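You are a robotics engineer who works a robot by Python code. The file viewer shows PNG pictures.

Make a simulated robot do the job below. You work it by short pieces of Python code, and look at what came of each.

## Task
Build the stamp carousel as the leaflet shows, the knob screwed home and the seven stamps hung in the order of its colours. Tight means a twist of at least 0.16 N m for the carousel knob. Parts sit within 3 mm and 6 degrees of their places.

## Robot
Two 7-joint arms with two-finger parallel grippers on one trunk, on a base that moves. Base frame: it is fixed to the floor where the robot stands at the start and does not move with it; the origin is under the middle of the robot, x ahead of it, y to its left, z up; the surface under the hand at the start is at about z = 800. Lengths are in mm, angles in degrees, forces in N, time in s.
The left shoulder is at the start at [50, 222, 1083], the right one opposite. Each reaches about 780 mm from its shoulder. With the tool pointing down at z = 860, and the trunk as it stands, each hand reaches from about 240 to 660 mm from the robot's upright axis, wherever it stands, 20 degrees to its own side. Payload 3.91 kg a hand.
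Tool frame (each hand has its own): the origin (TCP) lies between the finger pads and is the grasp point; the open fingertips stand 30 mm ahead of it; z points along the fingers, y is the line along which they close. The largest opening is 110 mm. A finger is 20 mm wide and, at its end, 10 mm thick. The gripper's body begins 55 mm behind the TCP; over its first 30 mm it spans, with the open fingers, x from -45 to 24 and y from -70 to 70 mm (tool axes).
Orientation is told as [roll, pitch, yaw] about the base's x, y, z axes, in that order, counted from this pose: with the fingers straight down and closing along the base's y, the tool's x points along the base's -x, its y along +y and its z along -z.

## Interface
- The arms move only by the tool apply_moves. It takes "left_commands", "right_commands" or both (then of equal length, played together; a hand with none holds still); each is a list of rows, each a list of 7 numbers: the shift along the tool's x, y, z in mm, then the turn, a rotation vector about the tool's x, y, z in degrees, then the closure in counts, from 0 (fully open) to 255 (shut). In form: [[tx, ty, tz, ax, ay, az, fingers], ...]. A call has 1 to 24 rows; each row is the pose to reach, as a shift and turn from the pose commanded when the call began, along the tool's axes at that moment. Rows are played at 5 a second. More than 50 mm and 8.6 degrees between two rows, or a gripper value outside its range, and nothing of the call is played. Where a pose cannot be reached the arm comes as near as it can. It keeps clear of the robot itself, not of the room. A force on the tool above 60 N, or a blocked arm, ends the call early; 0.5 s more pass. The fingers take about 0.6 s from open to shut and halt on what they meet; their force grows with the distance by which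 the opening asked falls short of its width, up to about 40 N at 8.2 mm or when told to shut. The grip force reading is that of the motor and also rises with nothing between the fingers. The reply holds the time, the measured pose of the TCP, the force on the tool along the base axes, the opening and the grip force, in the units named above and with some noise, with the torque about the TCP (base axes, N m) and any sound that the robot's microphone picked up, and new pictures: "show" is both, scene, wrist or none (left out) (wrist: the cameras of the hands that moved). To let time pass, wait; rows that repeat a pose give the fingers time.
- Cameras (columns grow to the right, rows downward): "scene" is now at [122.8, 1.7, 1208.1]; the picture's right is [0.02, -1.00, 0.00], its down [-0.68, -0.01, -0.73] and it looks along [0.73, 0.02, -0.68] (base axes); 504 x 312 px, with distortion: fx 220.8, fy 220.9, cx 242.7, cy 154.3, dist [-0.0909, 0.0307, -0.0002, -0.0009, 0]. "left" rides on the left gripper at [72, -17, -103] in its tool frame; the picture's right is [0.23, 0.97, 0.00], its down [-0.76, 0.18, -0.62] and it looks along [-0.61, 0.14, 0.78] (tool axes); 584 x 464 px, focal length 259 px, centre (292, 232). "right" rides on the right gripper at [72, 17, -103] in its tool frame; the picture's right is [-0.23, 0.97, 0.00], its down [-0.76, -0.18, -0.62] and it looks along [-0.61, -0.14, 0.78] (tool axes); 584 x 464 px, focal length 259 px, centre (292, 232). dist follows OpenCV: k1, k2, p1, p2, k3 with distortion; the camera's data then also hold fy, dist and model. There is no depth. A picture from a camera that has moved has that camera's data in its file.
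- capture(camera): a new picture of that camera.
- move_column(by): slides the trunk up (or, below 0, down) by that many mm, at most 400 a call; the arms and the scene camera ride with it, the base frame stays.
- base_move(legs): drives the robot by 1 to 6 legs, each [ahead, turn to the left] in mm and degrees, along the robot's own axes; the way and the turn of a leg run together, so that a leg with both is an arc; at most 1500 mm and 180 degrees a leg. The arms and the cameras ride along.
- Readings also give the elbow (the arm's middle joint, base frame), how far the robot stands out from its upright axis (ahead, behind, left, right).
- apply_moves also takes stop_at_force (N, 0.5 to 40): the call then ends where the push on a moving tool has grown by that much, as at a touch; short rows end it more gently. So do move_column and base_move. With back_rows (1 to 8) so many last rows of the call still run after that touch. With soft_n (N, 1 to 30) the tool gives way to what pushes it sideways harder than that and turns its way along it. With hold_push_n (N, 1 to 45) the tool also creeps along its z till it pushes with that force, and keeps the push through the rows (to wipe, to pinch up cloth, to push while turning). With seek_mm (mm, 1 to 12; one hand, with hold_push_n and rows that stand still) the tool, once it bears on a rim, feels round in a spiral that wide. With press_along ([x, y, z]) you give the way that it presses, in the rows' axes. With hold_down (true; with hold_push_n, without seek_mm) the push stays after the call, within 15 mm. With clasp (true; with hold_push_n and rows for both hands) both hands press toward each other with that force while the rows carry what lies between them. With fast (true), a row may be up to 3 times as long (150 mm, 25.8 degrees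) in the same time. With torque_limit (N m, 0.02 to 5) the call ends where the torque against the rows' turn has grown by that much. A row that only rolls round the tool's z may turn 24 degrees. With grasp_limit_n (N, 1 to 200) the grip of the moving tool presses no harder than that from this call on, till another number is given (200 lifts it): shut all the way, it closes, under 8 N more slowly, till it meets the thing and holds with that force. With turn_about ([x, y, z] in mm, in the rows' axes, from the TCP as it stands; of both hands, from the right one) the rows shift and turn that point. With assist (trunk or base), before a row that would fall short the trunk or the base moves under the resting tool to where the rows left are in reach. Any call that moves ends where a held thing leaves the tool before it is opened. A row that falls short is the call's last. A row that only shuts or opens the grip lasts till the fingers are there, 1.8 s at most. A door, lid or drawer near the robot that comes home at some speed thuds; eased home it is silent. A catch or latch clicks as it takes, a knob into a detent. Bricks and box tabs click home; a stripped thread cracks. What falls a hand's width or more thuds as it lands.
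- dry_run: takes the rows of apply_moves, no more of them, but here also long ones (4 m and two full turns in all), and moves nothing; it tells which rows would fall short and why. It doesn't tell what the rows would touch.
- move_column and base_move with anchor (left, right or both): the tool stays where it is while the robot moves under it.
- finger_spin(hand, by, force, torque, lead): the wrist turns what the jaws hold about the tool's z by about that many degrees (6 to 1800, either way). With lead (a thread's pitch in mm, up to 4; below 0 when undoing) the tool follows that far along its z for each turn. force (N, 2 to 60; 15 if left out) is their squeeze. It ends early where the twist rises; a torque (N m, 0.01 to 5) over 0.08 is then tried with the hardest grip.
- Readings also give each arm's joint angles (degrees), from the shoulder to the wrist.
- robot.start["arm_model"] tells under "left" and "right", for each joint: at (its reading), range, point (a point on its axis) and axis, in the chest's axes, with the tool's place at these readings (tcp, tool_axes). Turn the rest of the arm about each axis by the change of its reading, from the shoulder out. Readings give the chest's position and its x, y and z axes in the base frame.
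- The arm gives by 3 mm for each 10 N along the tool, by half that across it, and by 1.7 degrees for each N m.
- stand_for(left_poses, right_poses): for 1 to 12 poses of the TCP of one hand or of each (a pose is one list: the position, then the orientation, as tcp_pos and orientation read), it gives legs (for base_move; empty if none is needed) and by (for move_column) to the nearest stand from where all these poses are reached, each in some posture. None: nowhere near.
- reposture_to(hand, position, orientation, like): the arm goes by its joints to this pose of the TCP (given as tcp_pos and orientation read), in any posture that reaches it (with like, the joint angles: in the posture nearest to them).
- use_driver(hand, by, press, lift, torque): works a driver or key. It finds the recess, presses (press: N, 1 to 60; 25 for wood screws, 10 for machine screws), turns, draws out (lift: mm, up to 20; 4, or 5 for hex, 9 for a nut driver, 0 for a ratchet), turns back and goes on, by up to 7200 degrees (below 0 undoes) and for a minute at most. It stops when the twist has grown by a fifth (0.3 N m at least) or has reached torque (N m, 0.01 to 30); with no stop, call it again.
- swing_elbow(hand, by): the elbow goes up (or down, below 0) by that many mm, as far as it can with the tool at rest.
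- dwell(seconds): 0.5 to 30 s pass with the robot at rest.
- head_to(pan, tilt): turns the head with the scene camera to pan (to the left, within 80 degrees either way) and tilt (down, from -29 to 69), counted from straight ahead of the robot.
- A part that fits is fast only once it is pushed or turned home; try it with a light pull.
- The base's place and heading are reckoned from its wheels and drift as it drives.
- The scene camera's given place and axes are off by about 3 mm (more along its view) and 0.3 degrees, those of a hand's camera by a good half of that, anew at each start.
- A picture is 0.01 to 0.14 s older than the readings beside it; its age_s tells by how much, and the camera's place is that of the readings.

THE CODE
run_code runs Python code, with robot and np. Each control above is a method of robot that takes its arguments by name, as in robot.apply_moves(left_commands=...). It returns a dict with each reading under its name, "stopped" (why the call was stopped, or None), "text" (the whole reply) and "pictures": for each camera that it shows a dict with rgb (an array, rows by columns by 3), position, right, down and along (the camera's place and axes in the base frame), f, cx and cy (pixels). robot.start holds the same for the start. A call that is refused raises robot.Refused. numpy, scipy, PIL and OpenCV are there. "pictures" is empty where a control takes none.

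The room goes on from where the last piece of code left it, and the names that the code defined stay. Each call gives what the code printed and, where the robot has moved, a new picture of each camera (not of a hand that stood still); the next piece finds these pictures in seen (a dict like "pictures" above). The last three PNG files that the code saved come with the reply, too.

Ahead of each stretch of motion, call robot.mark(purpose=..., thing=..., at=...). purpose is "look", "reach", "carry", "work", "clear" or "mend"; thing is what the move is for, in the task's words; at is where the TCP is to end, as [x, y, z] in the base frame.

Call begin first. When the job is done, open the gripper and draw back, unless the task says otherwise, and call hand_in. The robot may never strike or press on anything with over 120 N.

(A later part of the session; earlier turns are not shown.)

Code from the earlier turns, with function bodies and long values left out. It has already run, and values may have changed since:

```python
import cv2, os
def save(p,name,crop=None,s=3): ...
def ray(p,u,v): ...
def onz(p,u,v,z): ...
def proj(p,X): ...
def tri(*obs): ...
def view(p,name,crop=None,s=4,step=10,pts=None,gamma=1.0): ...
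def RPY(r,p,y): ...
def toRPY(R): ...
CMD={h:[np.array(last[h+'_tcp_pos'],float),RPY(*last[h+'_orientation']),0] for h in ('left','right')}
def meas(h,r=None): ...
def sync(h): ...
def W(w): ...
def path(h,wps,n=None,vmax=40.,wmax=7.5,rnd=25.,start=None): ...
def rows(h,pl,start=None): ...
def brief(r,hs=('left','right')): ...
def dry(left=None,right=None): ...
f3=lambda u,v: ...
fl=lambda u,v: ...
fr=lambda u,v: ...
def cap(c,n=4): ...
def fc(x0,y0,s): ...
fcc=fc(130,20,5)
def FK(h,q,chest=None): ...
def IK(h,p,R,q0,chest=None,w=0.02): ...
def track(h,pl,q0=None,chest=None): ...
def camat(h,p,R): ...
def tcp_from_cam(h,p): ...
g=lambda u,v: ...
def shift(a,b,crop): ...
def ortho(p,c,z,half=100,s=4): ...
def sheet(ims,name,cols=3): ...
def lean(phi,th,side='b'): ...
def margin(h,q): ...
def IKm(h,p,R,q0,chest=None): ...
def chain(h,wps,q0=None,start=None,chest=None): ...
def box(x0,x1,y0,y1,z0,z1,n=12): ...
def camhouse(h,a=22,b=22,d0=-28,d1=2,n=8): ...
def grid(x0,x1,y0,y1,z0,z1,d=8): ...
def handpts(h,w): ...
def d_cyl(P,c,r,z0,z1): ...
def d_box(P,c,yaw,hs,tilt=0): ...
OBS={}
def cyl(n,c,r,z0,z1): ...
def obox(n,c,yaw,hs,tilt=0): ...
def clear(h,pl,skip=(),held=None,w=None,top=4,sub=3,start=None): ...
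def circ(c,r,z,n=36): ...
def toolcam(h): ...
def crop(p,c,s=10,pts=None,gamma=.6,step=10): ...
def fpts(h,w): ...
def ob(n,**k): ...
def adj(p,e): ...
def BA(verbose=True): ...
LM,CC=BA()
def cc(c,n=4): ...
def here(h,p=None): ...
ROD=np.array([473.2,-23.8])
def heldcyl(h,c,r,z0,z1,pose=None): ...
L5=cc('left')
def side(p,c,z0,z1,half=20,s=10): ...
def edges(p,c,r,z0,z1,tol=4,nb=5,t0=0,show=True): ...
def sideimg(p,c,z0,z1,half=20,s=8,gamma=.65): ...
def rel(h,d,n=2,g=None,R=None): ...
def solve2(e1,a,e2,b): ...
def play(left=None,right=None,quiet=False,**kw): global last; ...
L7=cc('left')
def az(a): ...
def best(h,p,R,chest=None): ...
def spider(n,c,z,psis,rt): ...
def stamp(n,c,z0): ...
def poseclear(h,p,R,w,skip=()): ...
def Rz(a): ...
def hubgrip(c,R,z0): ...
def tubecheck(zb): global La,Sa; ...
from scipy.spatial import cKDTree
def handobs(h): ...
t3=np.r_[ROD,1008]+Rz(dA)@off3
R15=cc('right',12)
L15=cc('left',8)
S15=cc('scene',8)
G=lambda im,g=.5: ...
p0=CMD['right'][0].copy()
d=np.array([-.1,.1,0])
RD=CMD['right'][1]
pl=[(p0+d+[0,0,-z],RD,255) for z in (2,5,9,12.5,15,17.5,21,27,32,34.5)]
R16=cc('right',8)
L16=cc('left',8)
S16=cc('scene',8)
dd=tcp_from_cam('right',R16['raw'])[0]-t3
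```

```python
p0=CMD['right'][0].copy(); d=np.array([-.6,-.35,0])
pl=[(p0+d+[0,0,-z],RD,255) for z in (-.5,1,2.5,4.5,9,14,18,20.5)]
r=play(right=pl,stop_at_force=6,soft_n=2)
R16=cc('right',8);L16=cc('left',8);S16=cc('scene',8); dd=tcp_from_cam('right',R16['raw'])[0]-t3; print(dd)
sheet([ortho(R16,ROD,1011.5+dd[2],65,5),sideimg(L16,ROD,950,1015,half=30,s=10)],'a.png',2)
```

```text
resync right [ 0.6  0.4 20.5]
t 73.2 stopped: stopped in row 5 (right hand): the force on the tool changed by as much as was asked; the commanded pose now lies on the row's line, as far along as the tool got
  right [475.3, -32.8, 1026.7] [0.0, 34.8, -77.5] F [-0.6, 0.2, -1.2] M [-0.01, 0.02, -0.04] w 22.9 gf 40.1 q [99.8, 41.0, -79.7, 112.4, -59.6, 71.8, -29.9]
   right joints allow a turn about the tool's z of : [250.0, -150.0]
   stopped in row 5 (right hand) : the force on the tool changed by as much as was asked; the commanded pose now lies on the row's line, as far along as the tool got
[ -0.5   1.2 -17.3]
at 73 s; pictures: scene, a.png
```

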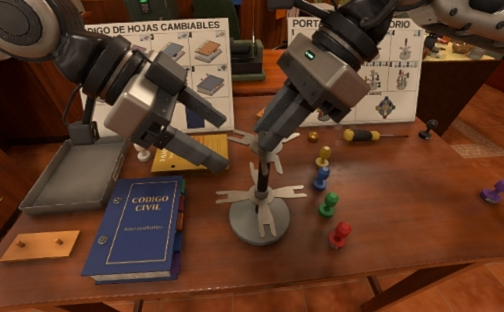

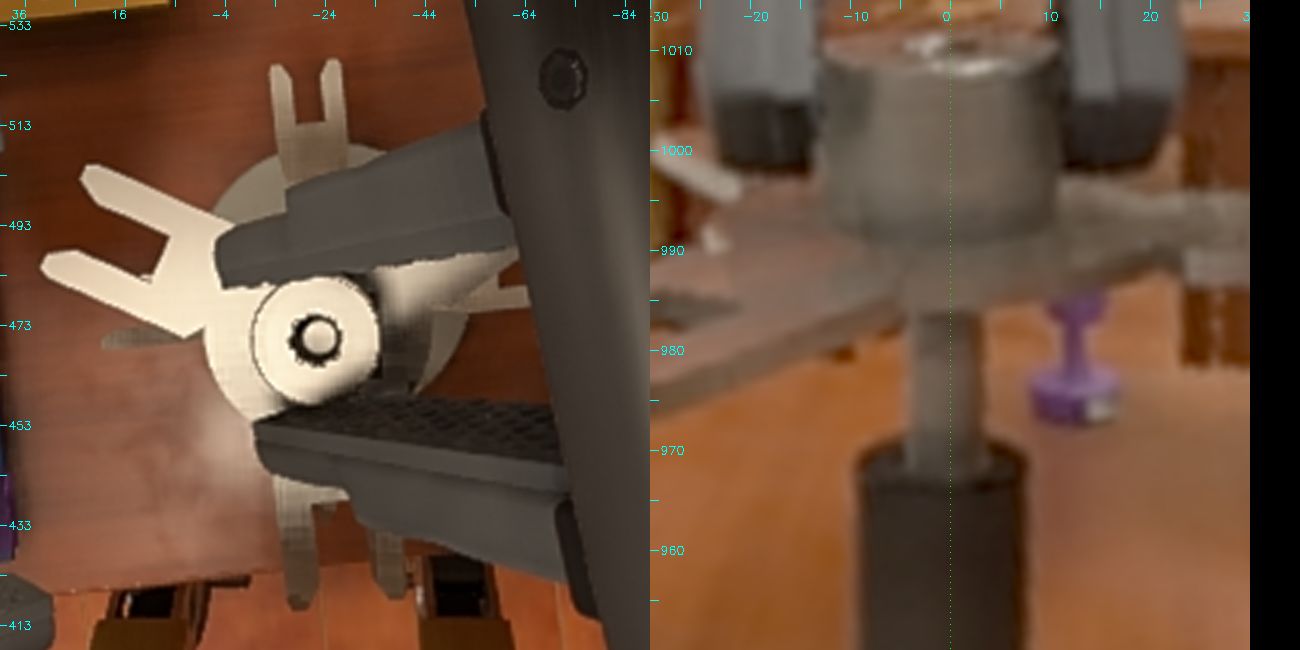

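```python
dn=(CMD['right'][1].T@np.array([0,0,-1.])).tolist()
r=robot.apply_moves(right_commands=[[0,0,0,0,0,0,255]]*2,hold_push_n=5,seek_mm=1.5,press_along=dn); last=r; brief(r,('right',))
CMD['right'][0]=meas('right')[0]
R16=cc('right',8);L16=cc('left',8);S16=cc('scene',8); dd=tcp_from_cam('right',R16['raw'])[0]-t3; print(dd)
edges(L16,ROD,8.7,925,950,tol=2,nb=3)
sheet([ortho(R16,ROD,1011.5+dd[2],65,5),sideimg(L16,ROD,950,1015,half=30,s=10)],'a.png',2)
```

```text
t 78.5 stopped: stopped in row 2 (right hand): it sank and bears again, or is held from two sides; the commanded pose is now the measured one
  right [474.7, -33.4, 1005.4] [0.3, 35.3, -77.2] F [0.4, 0.2, 0.4] M [-0.01, 0.03, -0.04] w 22.9 gf 39.8 q [97.2, 42.0, -80.8, 114.3, -62.2, 69.6, -30.5]
   left_mean force : [0.09, 0.02, -0.13]
   right_mean force : [-0.05, 0.09, 1.29]
   right joints allow a turn about the tool's z of : [250.0, -150.0]
   the right tool went since the first touch : [-0.8, -1.1, -21.4]
   stopped in row 2 (right hand) : it sank and bears again, or is held from two sides; the commanded pose is now the measured one
[ -1.    0.3 -38.7]
 e [-0.98, -0.17] z,centre,width [[945.8, -0.7, 17.15], [937.45, -0.69, 17.08], [929.15, -0.73, 17.07]]
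at 79 s; pictures: scene, right, a.png
```

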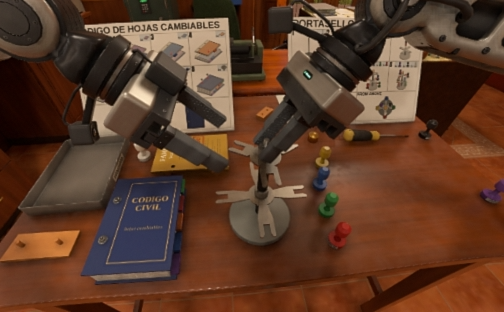

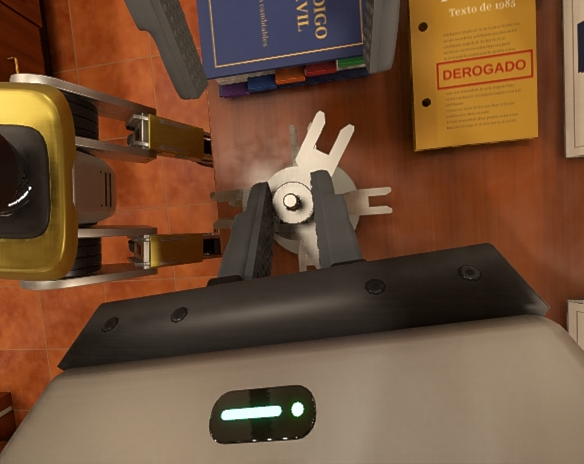

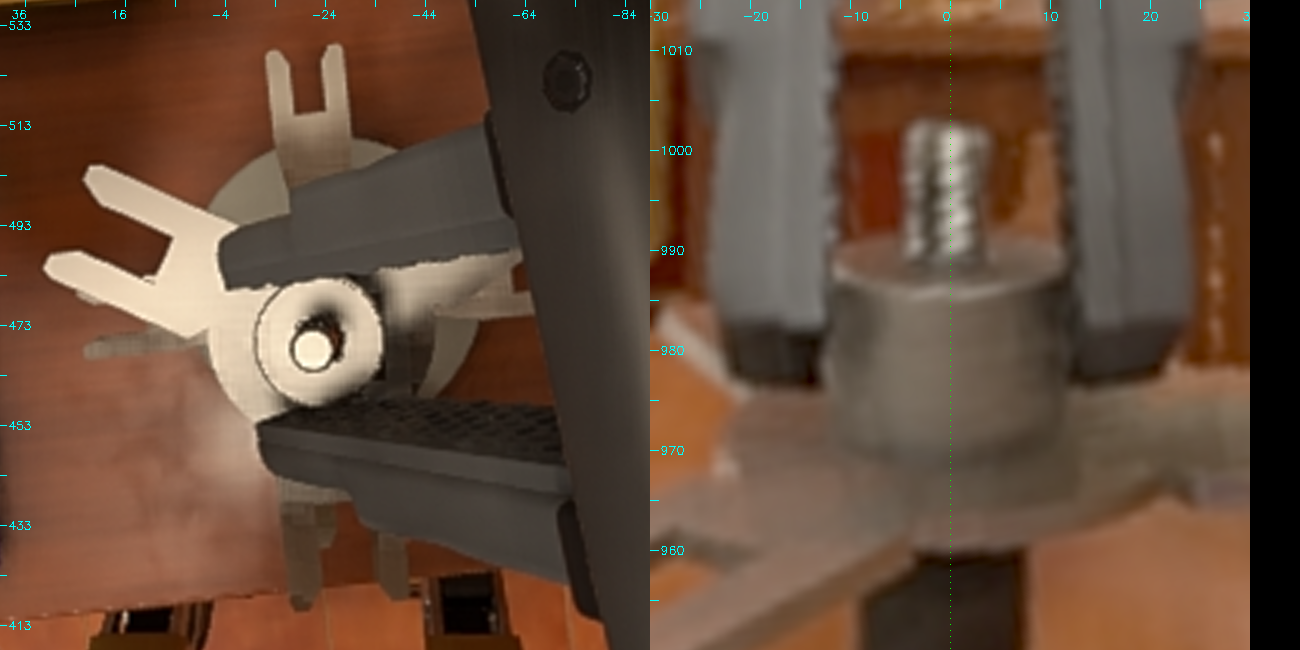

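```python
here('right',R16); CMD['right'][1]=RD
spider('up',ROD,969,[66,186,306],56); spider('lo',ROD,874.5,[6,96,186,276],79)
KN=tri((L7,*proj(L7,np.r_[714,-182,810]+(-1.5)*np.r_[side(L7,(714,-182),800,801)[3]])[0]),(L5,*proj(L5,np.r_[714,-182,810]+(-2.3)*np.r_[side(L5,(714,-182),800,801)[3]])[0]),(CC['R1'],*proj(CC['R1'],onz(CC['R1'],*fcc(965,1116),819)-[0,0,9])[0]))[0]; print(KN)
KN=KN[:2]; cyl('knob',KN,13.5,800,825)
RK=RPY(0,0,-95); gk=np.r_[KN,833]; pre=gk+[0,0,38]
p0=CMD['right'][0].copy()
a=[(p0,RD,255),(p0,RD,W(32))]
b=path('right',[(p0-45*RD[:,2],RD,W(46)),([640,-150,990],),(pre+[0,0,25],RK),(pre,)],start=list(a[-1]),vmax=38)
clear('right',b,start=a[-1]); clear('right',[(gk,RK,W(36))],start=b[-1],top=6); dry(right=a+b+[(gk,RK,W(33))])
```

```text
here right off [-0.6  1.2  0.4] [ 0.4 -0.  -0.2]
[ 715.6 -181.1  809.7]
clear right 14 [(('finger', 'uphub'), (5.0, 0)), (('finger', 'upplate'), (6.3, 0)), (('finger', 'uparm1'), (6.3, 0)), (('finger', 'uparm0'), (10.8, 0))]
clear right 1 [(('finger', 'table'), (3.0, 0)), (('finger', 'knob'), (4.5, 0)), (('body', 'yellow'), (32.0, 0)), (('body', 'leafR'), (40.5, 0)), (('finger', 'leafR'), (42.8, 0)), (('finger', 'yellow'), (46.9, 0))]
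every row is in reach
at 79 s; pictures: scene
```

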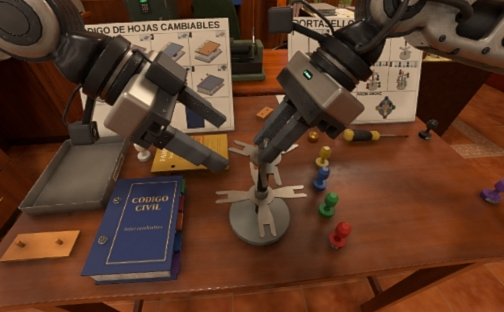

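```python
robot.mark(purpose='clear',thing='small three-armed spider',at=(p0-45*RD[:,2]).round(1).tolist())
play(right=a,quiet=True)
robot.mark(purpose='reach',thing='carousel knob',at=gk.round(1).tolist())
play(right=b)
R17=cc('right',8); here('right',R17); S17=cc('scene',8); L17=cc('left',8)
def overlay_side(p,c,prof,z0,z1,half=25,s=10):
    # prof: list of (r,z) circles drawn over the side view
    im=sideimg(p,c,z0,z1,half,s); _,t,z,e=side(p,c,z0,z1,half,s); o=p['position']; n=np.cross(e,[0,0,1.])
    for r,zz in prof:
        P=circ(c,r,zz,48); D=P-o; k=((np.r_[c[:2],0]-o)@n)/(D@n); Q=o+D*k[:,None]
        for q in Q: cv2.circle(im,(int(((q-np.r_[c[:2],0])@e+half)*s),int((z1-q[2])*s)),1,(0,255,0),-1)
    return im
sheet([overlay_side(R17,KN,[(13.5,800),(13.5,818)],770,850),ortho(S17,ROD,972.5,70,5),ortho(S17,ROD,878,90,3.5)],'a.png',2)
```

```text
t 82.4 stopped: None
  right [713.6, -182.4, 869.6] [0.1, 0.3, -95.2] F [0.2, 0.3, -1.1] M [-0.02, -0.01, -0.01] w 46.1 gf 0.1 q [91.6, 20.3, -97.2, 49.7, -84.4, 85.7, -55.7]
   right joints allow a turn about the tool's z of : [230.0, -110.0]
here right off [-0.2 -1.  -2.3] [ 0.4  0.  -0.1]
at 82 s; pictures: scene, right, a.png
```

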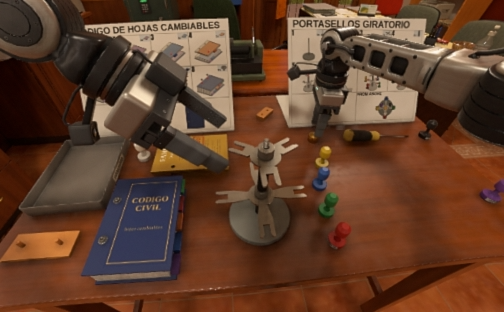

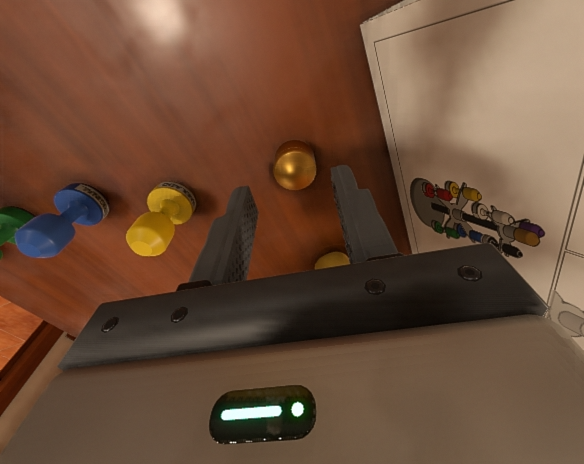

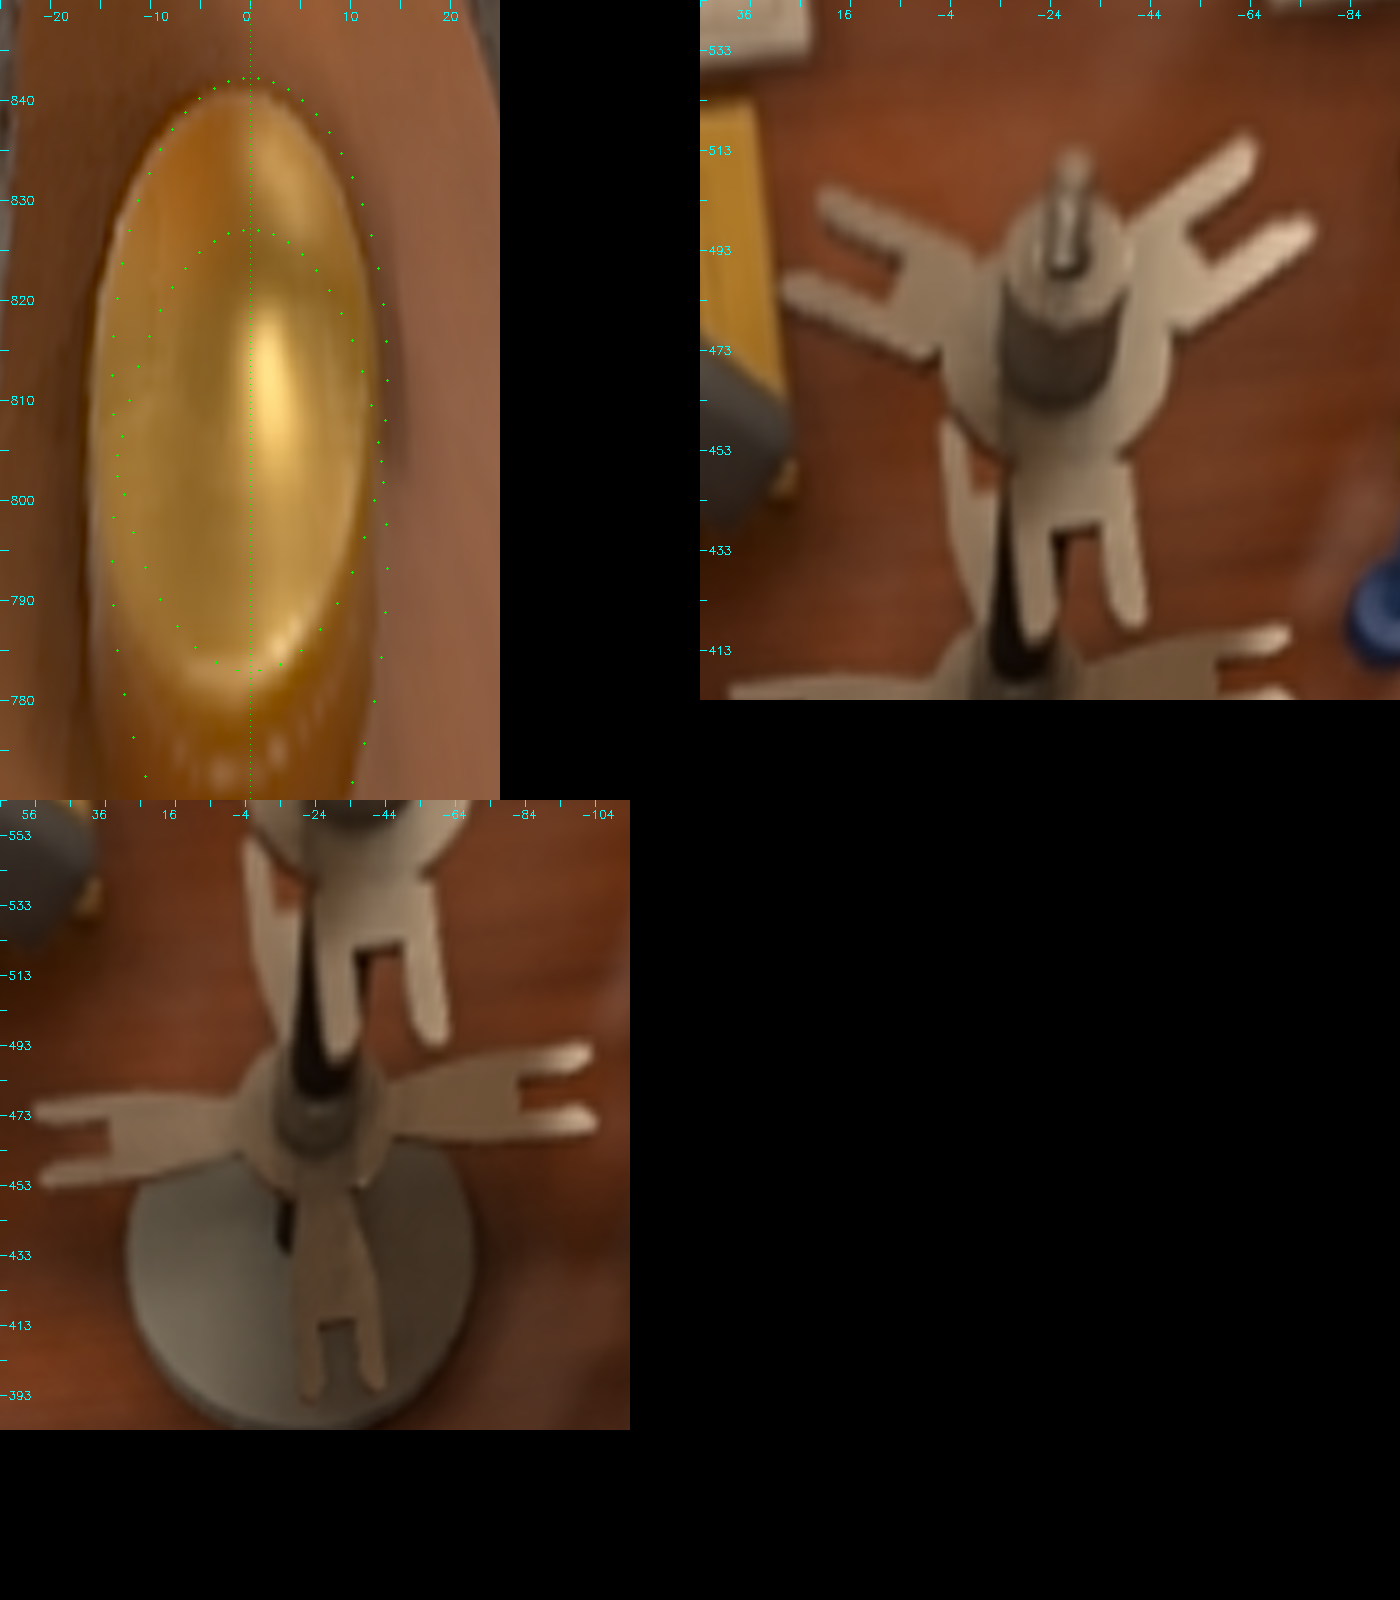

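```python
def ortho_c(p,c,z,half,s,circles=(),g=.7):
    im=G(ortho(p,c,z,half,s),g).copy()
    for cx,cy,r in circles:
        for q in circ((cx,cy),r,0,60): cv2.circle(im,(int((c[1]+half-q[1])*s),int((c[0]+half-q[0])*s)),1,(0,255,0),-1)
    return im
sheet([ortho_c(R17,KN,800,28,10,[(*KN,13.5)]),ortho_c(R17,KN,818,28,10,[(*KN,13.5)]),sideimg(S17,KN,790,900,half=30,s=7),sideimg(L17,KN,790,900,half=50,s=6)],'a.png',2)
print(CMD['right'][0],R17['position'])
```

```text
[ 715.4 -182.1  868.7] [ 738.4 -111.7  973.3]
at 82 s; pictures: a.png
```

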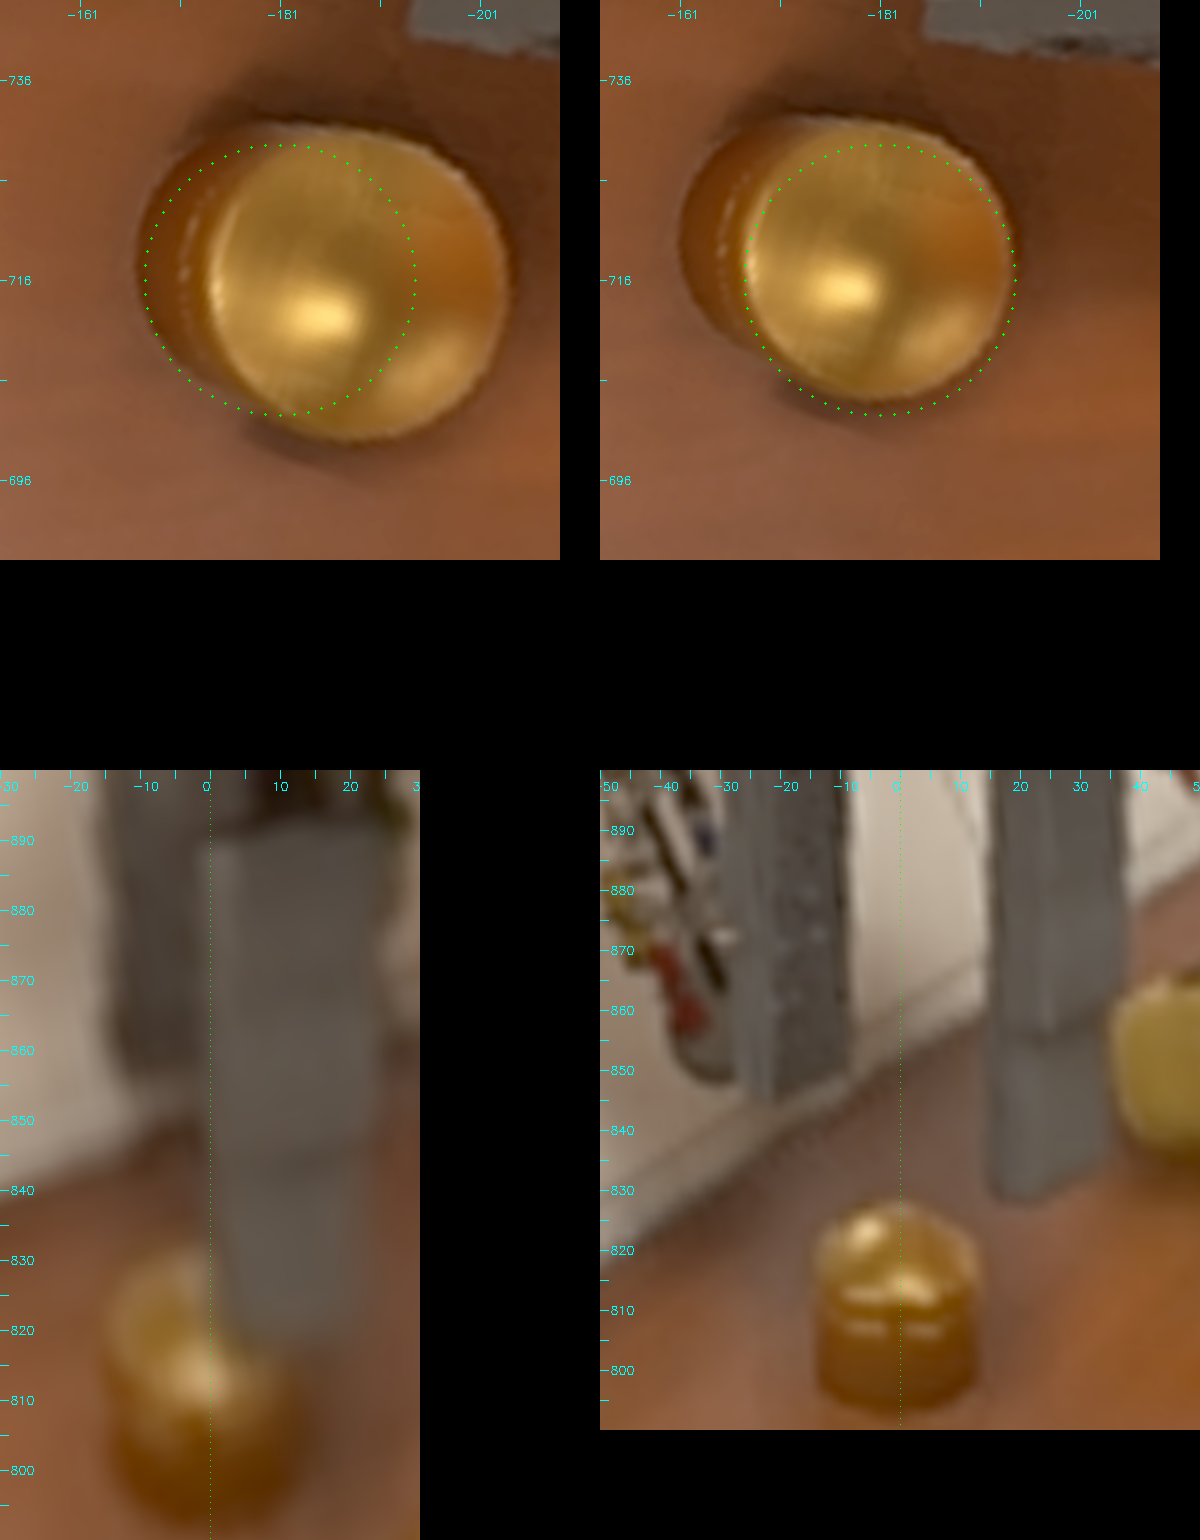

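```python
KN=np.array([717.5,-180.8]); gk=np.r_[KN,833.5]
pl=path('right',[(gk+[0,0,18],RK,W(42)),(gk,RK,W(38))],vmax=15,rnd=8)
play(right=pl+[(gk,RK,255)]*2)
R18=cc('right',8); pk,Rk=tcp_from_cam('right',R18['raw']); print(pk,toRPY(Rk)); L18=cc('left',8); S18=cc('scene',8)
sheet([ortho_c(R18,pk,800,28,10,[(*pk[:2],14)]),ortho_c(R18,pk,818,28,10,[(*pk[:2],14)]),sideimg(S18,KN,790,870,half=30,s=7),sideimg(L18,KN,790,870,half=40,s=7)],'a.png',2)
```

```text
t 84.3 stopped: None
  right [717.4, -181.1, 834.9] [0.2, -0.2, -95.2] F [-0.5, 0.9, 0.6] M [-0.03, -0.03, 0.02] w 27.2 gf 40.4 q [88.1, 18.3, -98.0, 46.5, -85.7, 82.5, -56.7]
   left_mean force : [-0.13, 0.06, -0.16]
   right_mean force : [0.69, 0.5, -0.01]
   right joints allow a turn about the tool's z of : [230.0, -110.0]
[ 718.1 -179.1  834.8] [  0.   -0.1 -95.3]
at 84 s; pictures: scene, right, a.png
```

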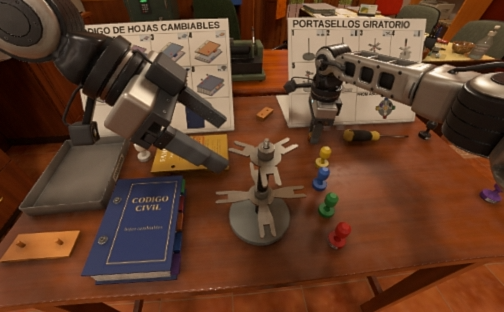

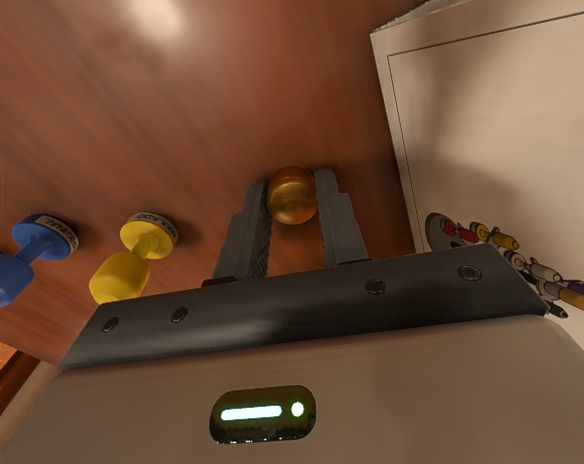

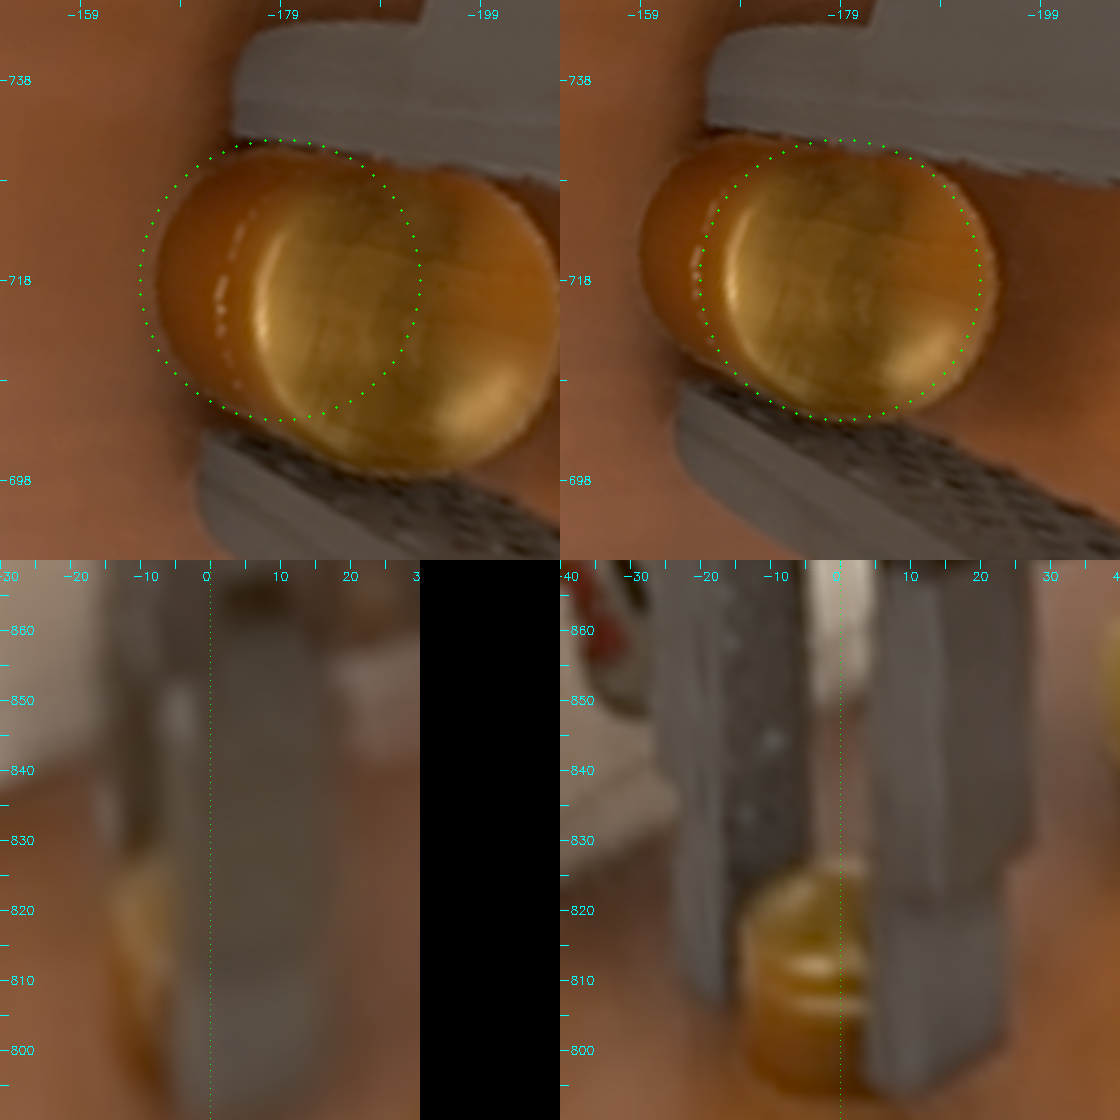

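```python
here('right',R18); CMD['right'][1]=RK
del OBS['knob']; hK=heldcyl('right',CMD['right'][0],14,800,825); handobs('left')
zK=34.5  # TCP above the knob's underside
tk=np.r_[ROD+[0,.7],1008+zK]; p0=CMD['right'][0].copy()
for yw in (-95,-75):
    RK2=RPY(0,0,yw)
    pl=path('right',[(p0+[-10,0,90],),(tk+[75,-45,14],RK2),(tk+[5,-3,9],),(tk,)],vmax=38,rnd=15)
    clear('right',pl,held=hK,w=27,skip=(('held','table'),('finger','table')),top=5);dry(right=pl+[(tk-[0,0,20],RK2,255)]); print(track('right',pl))
```

```text
here right off [0.6 1.7 1.3] [-0.1 -0.  -0.3]
clear right 13 [(('held', 'rod'), (10.9, 12)), (('finger', 'rod'), (14.1, 12)), (('held', 'uphub'), (17.8, 12)), (('finger', 'uphub'), (22.5, 12)), (('cam', 'other'), (27.6, 12))]
every row is in reach
(array([114.1,  20.1, -86.1, 102.1, -65.2,  96.7,  -0.7]), np.float64(0.003008097060676345))
clear right 13 [(('held', 'rod'), (10.9, 12)), (('finger', 'rod'), (14.1, 12)), (('held', 'uphub'), (17.8, 12)), (('finger', 'uphub'), (22.5, 12)), (('cam', 'other'), (26.6, 12))]
every row is in reach
(array([113. ,  20. , -84.9, 102.1, -65.9,  97.7, -20.3]), np.float64(0.0026308650248335033))
at 84 s; pictures: scene
```

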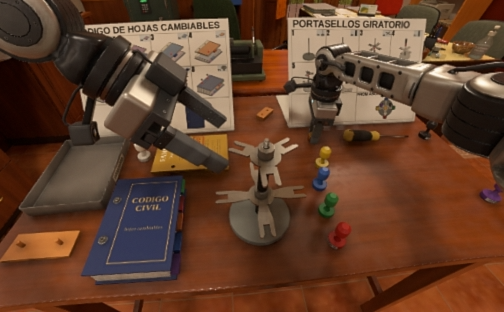

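```python
RK2=RPY(0,0,-88)
pl=path('right',[(p0+[-10,0,90],),(tk+[75,-45,14],RK2),(tk+[5,-3,9],),(tk,)],vmax=38,rnd=15)
robot.mark(purpose='carry',thing='carousel knob',at=(tk-[0,0,8]).round(1).tolist())
play(right=pl)
R19=cc('right',8);L19=cc('left',8);S19=cc('scene',8); dd=tcp_from_cam('right',R19['raw'])[0]-tk; print(dd,toRPY(tcp_from_cam('right',R19['raw'])[1]))
edges(L19,ROD,4,992,1000,tol=2,nb=2); edges(L19,ROD,11.8,976,984,tol=2,nb=2); edges(L19,ROD,8.7,925,950,tol=2,nb=2)
sheet([sideimg(L19,ROD,965,1045,half=35,s=10),sideimg(S19,ROD,965,1045,half=35,s=10)],'a.png',2)
sheet([ortho_c(R19,ROD,1008+dd[2],35,10,[(*ROD,14)]),ortho_c(R19,ROD,988.5,35,10,[(*ROD,11.7)])],'b.png',2)
```

```text
t 87.4 stopped: None
  right [473.4, -24.2, 1041.6] [0.2, 0.1, -88.1] F [0.0, 0.5, -1.2] M [0.0, 0.05, 0.02] w 27.2 gf 39.9 q [114.6, 20.4, -86.6, 102.5, -64.9, 96.2, -7.7]
   right joints allow a turn about the tool's z of : [220.0, -170.0]
[ 0.2  0.8 -1.3] [ -0.    0.2 -88.1]
 e [-0.98, -0.17] z,centre,width [[998.0, -0.23, 8.09], [994.0, -0.76, 7.04]]
 e [-0.98, -0.17] z,centre,width [[982.0, -0.56, 27.74], [978.0, 0.52, 25.68]]
 e [-0.98, -0.17] z,centre,width [[943.75, -0.7, 17.07], [931.25, -0.71, 17.08]]
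at 87 s; pictures: scene, right, a.png, b.png
```

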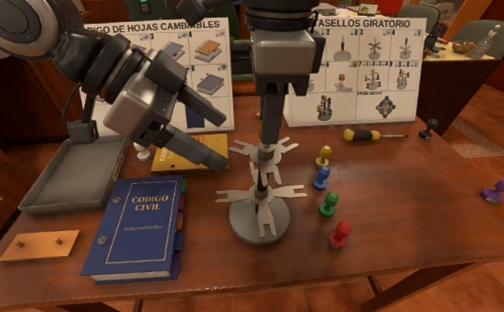

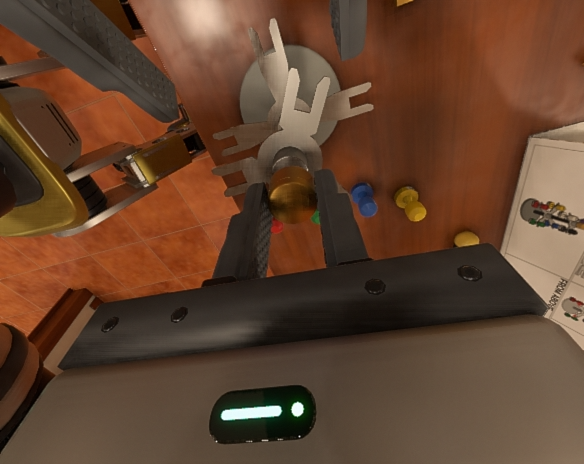

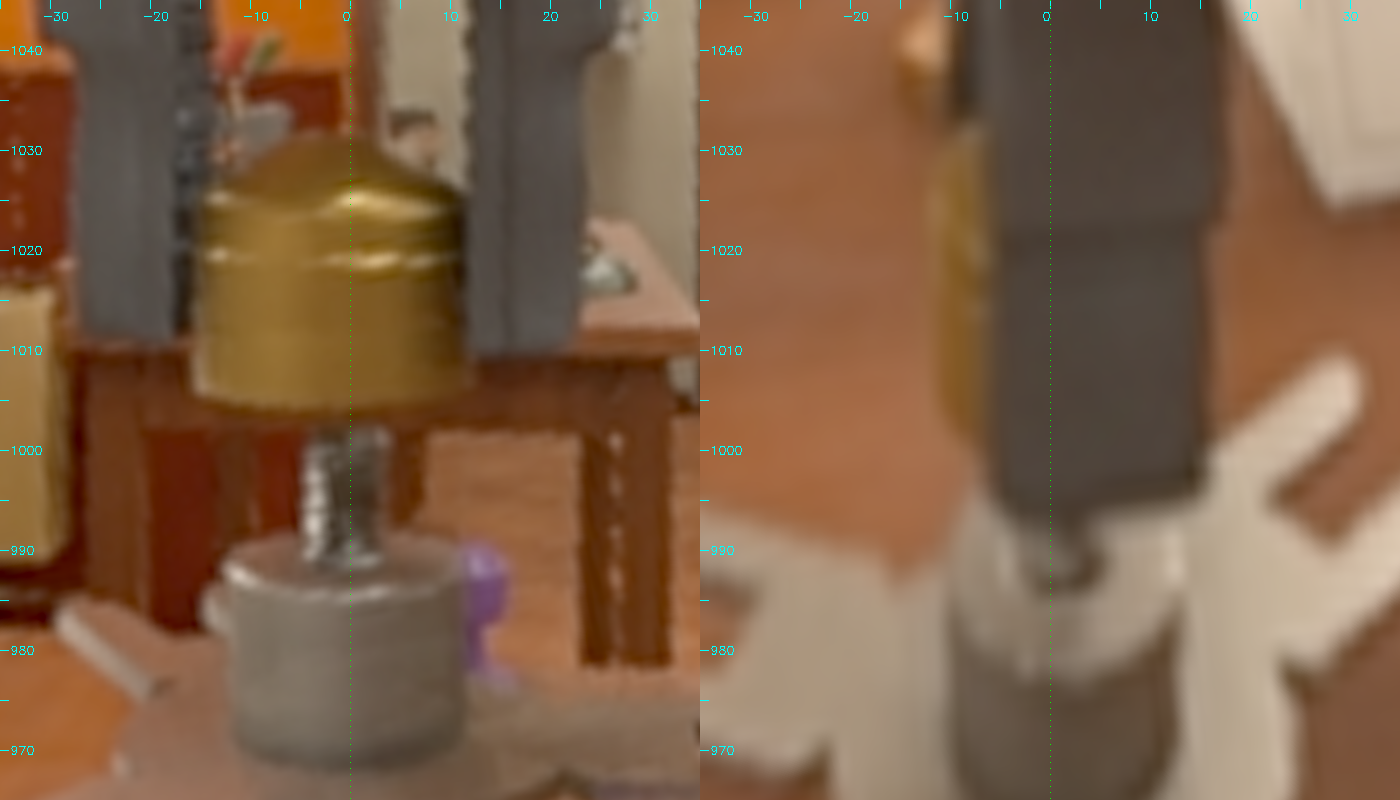

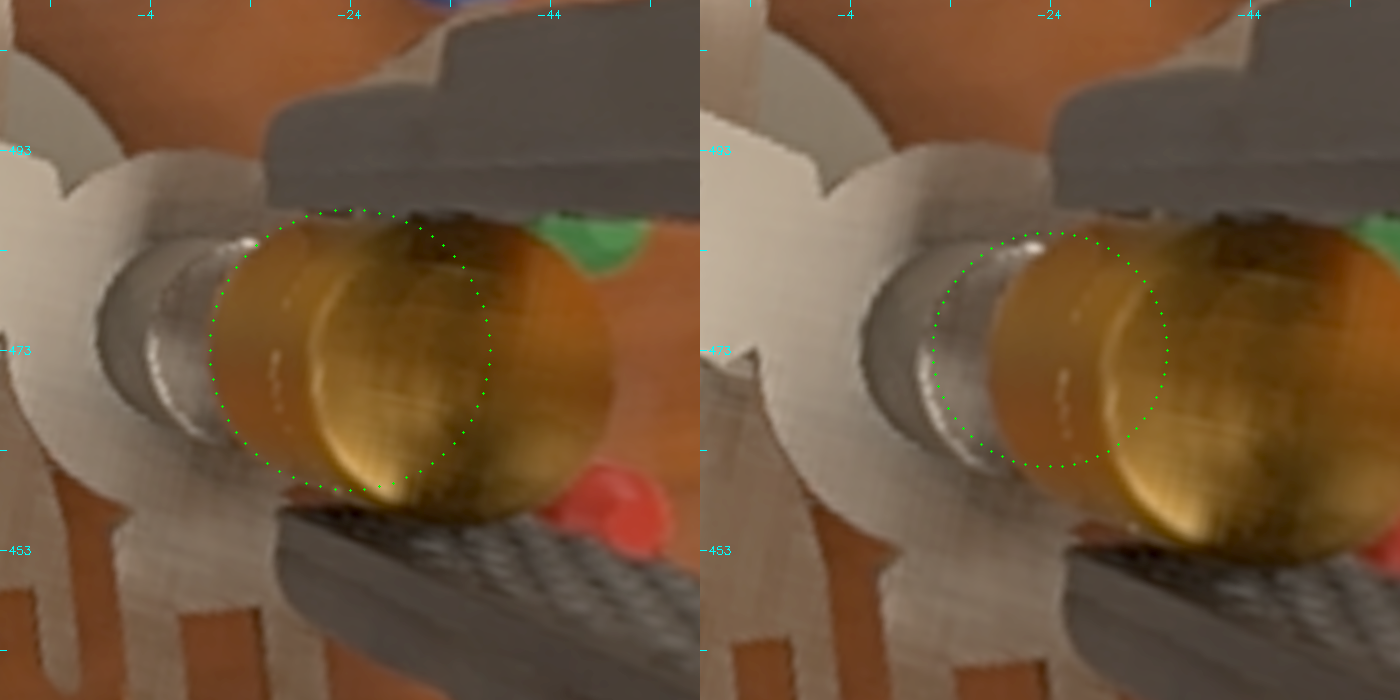

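```python
p0=CMD['right'][0].copy(); d=np.array([-1.35,1.15,0])
pl=[(p0+d+[0,0,-z],RK2,255) for z in (1,2.5,4,5.5,7,8.5,10,11.5)]
r=play(right=pl,stop_at_force=3)
R20=cc('right',8);L20=cc('left',8);S20=cc('scene',8); dd=tcp_from_cam('right',R20['raw'])[0]-tk; print(dd,toRPY(tcp_from_cam('right',R20['raw'])[1]))
sheet([sideimg(L20,ROD,965,1045,half=35,s=10),sideimg(S20,ROD,965,1045,half=35,s=10)],'a.png',2)
sheet([ortho_c(R20,ROD,1007+dd[2],35,10,[(*ROD,14)]),ortho_c(R20,ROD,972.5,35,10,[(*ROD,23)])],'b.png',2)
```

```text
resync right [-1.2 -1.6  1.3]
t 89.6 stopped: stopped in row 8 (right hand): the force on the tool changed by as much as was asked; the commanded pose now lies on the row's line, as far along as the tool got
  right [470.6, -23.6, 1032.3] [0.2, 0.1, -88.0] F [-0.2, -0.5, -1.3] M [0.03, 0.02, -0.05] w 27.2 gf 39.7 q [113.8, 20.5, -87.0, 103.7, -65.7, 95.2, -6.9]
   right joints allow a turn about the tool's z of : [220.0, -170.0]
   stopped in row 8 (right hand) : the force on the tool changed by as much as was asked; the commanded pose now lies on the row's line, as far along as the tool got
[ -1.1  -0.2 -10.2] [  0.1   0.2 -88.2]
at 90 s; pictures: scene, right, a.png, b.png
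```

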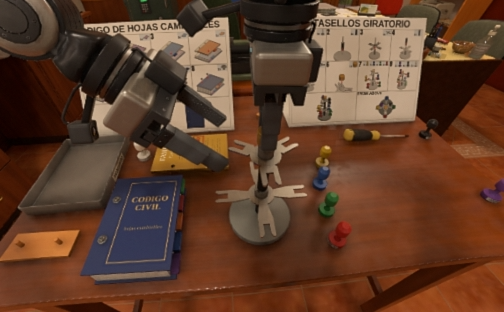

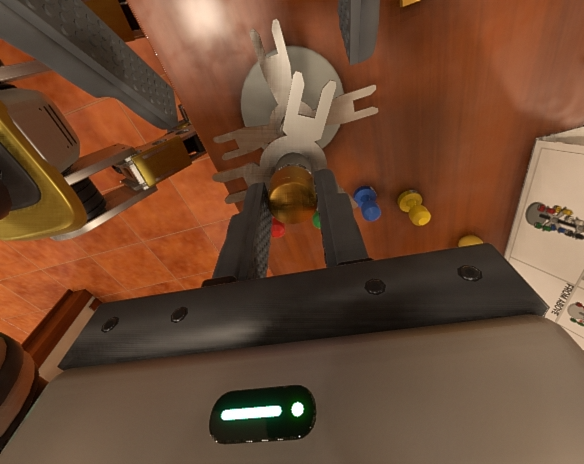

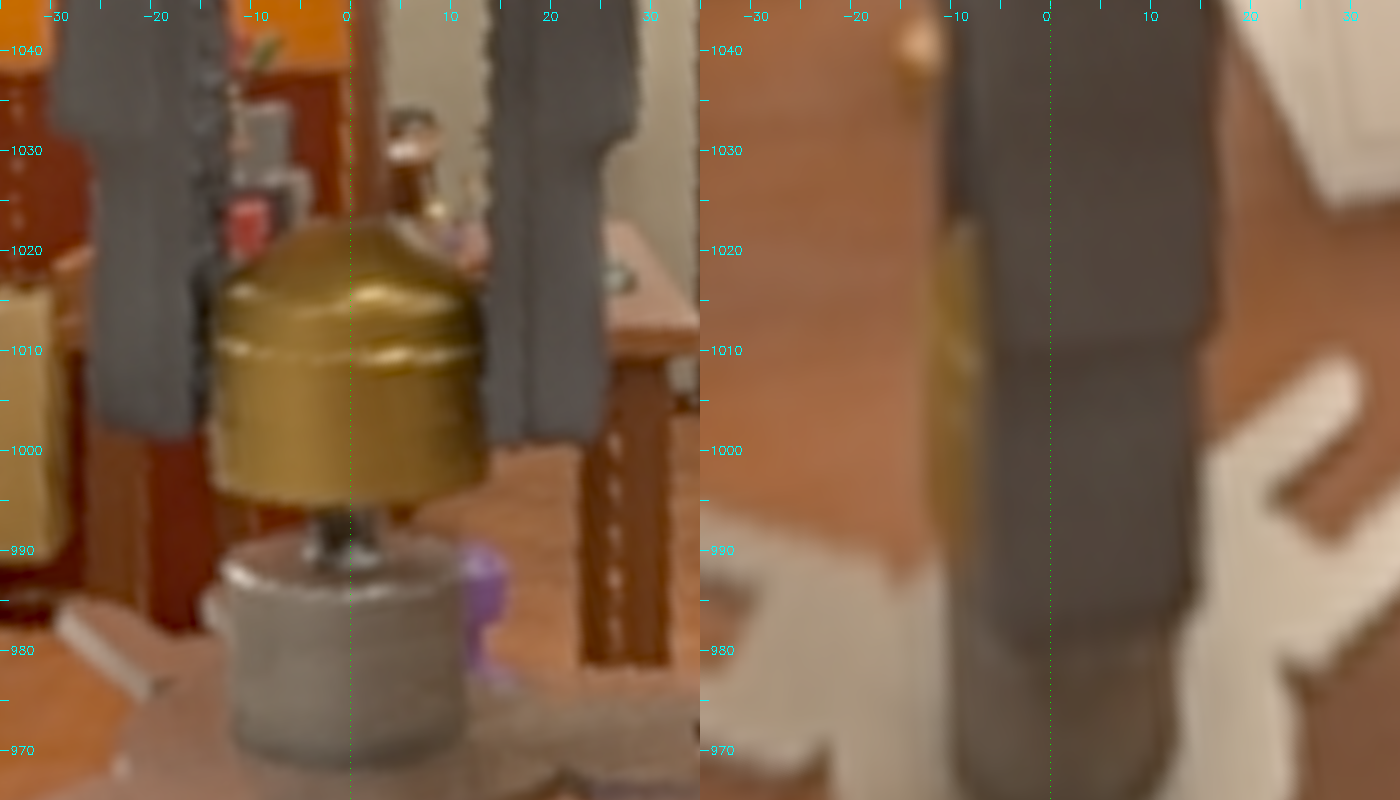

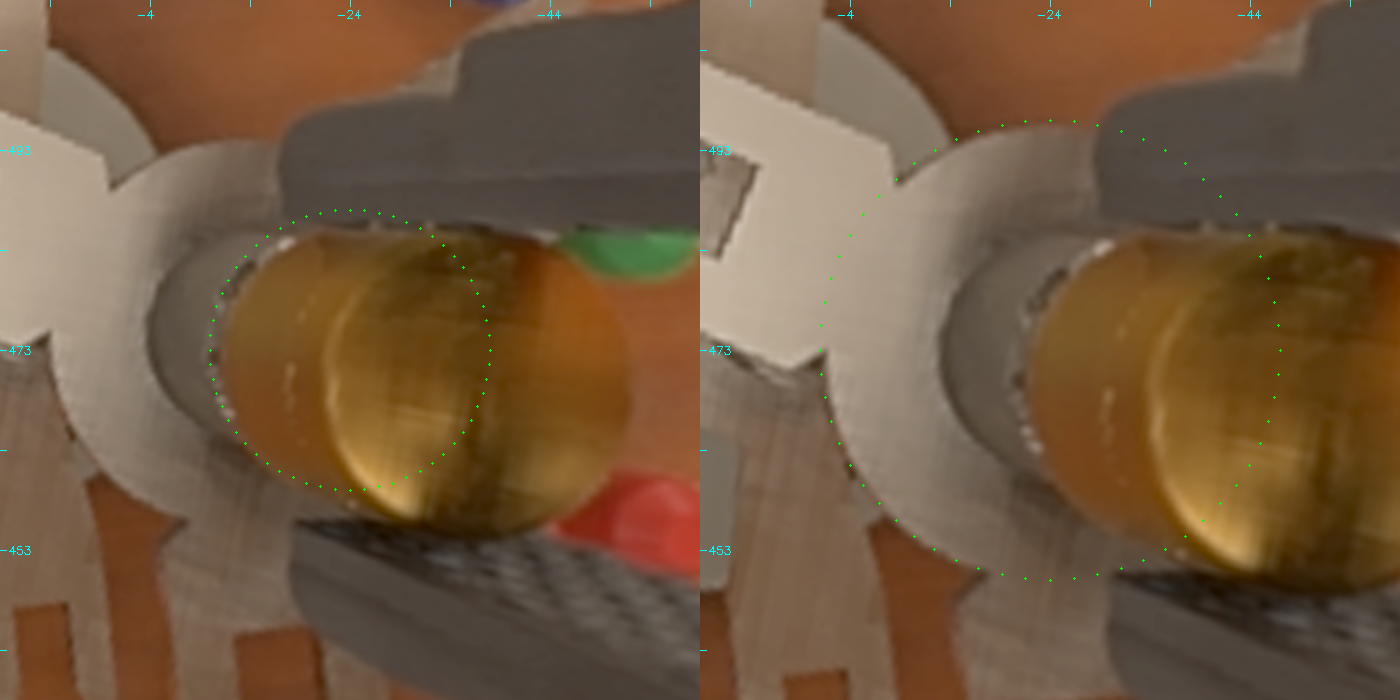

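```python
cyl('knob',ROD,14,997,1022); handobs('right')
OBS['base']=lambda P:np.maximum(np.hypot(P[:,0]-ROD[0],P[:,1]-ROD[1])-60,P[:,2]-(825-np.minimum(np.hypot(P[:,0]-ROD[0],P[:,1]-ROD[1]),60)*.2))
here('left',L20)
RH=lean(51,35,'b'); con=np.r_[ROD,815.5]+47*az(51); gh=con-RH@np.array([8,0,29.]); preh=gh+[0,0,7]
pl=path('left',[(CMD['left'][0]+[25,45,-25],),(preh-75*RH[:,2],RH,250),(preh,RH,250)],vmax=35)
clear('left',pl,top=6); clear('left',[(gh,RH,250)],start=pl[-1],top=6); dry(left=pl+[(gh,RH,250)]); print(track('left',pl))
# sweep of the right hand about the rod against the left hand in its holding pose
Pl=np.vstack(list(handpts('left',2).values()))@RH.T+gh
Pr=np.vstack(list(handpts('right',36).values())); rz=np.c_[np.hypot(Pr[:,0],Pr[:,1]),1024-Pr[:,2]]
print('sweep',cKDTree(rz).query(np.c_[np.hypot(Pl[:,0]-ROD[0],Pl[:,1]-ROD[1]),Pl[:,2]])[0].min(), FK('left',track('left',pl)[0])[2][3:6])
sheet([overlay_side(L7,ROD,[(60,800),(60,813),(4,825)],740,850,half=70,s=6)],'a.png',1)
```

```text
here left off [ 0.5  1.7 -0.8] [-0.5 -0.5  0. ]
clear left 12 [(('finger', 'base'), (5.1, 11)), (('finger', 'loarm0'), (14.7, 11)), (('finger', 'loarm1'), (14.7, 11)), (('finger', 'table'), (20.5, 11)), (('body', 'uparm0'), (22.4, 10)), (('finger', 'tubes'), (22.7, 11))]
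clear left 1 [(('finger', 'base'), (-1.9, 0)), (('finger', 'table'), (13.5, 0)), (('finger', 'loarm0'), (15.8, 0)), (('finger', 'loarm1'), (15.8, 0)), (('cam', 'book'), (21.2, 0)), (('body', 'loarm0'), (22.4, 0))]
every row is in reach
(array([ 88.1,  29.4, -99.5,  93.1, 122.1, -67.3, -75.1]), np.float64(0.0031590307961450333))
sweep 63.534571601336935 [[ 435.8  350.9 1059.1]
 [ 493.4  278.4 1041.7]
 [ 577.8  105.2 1006.5]]
at 90 s; pictures: scene, a.png
```

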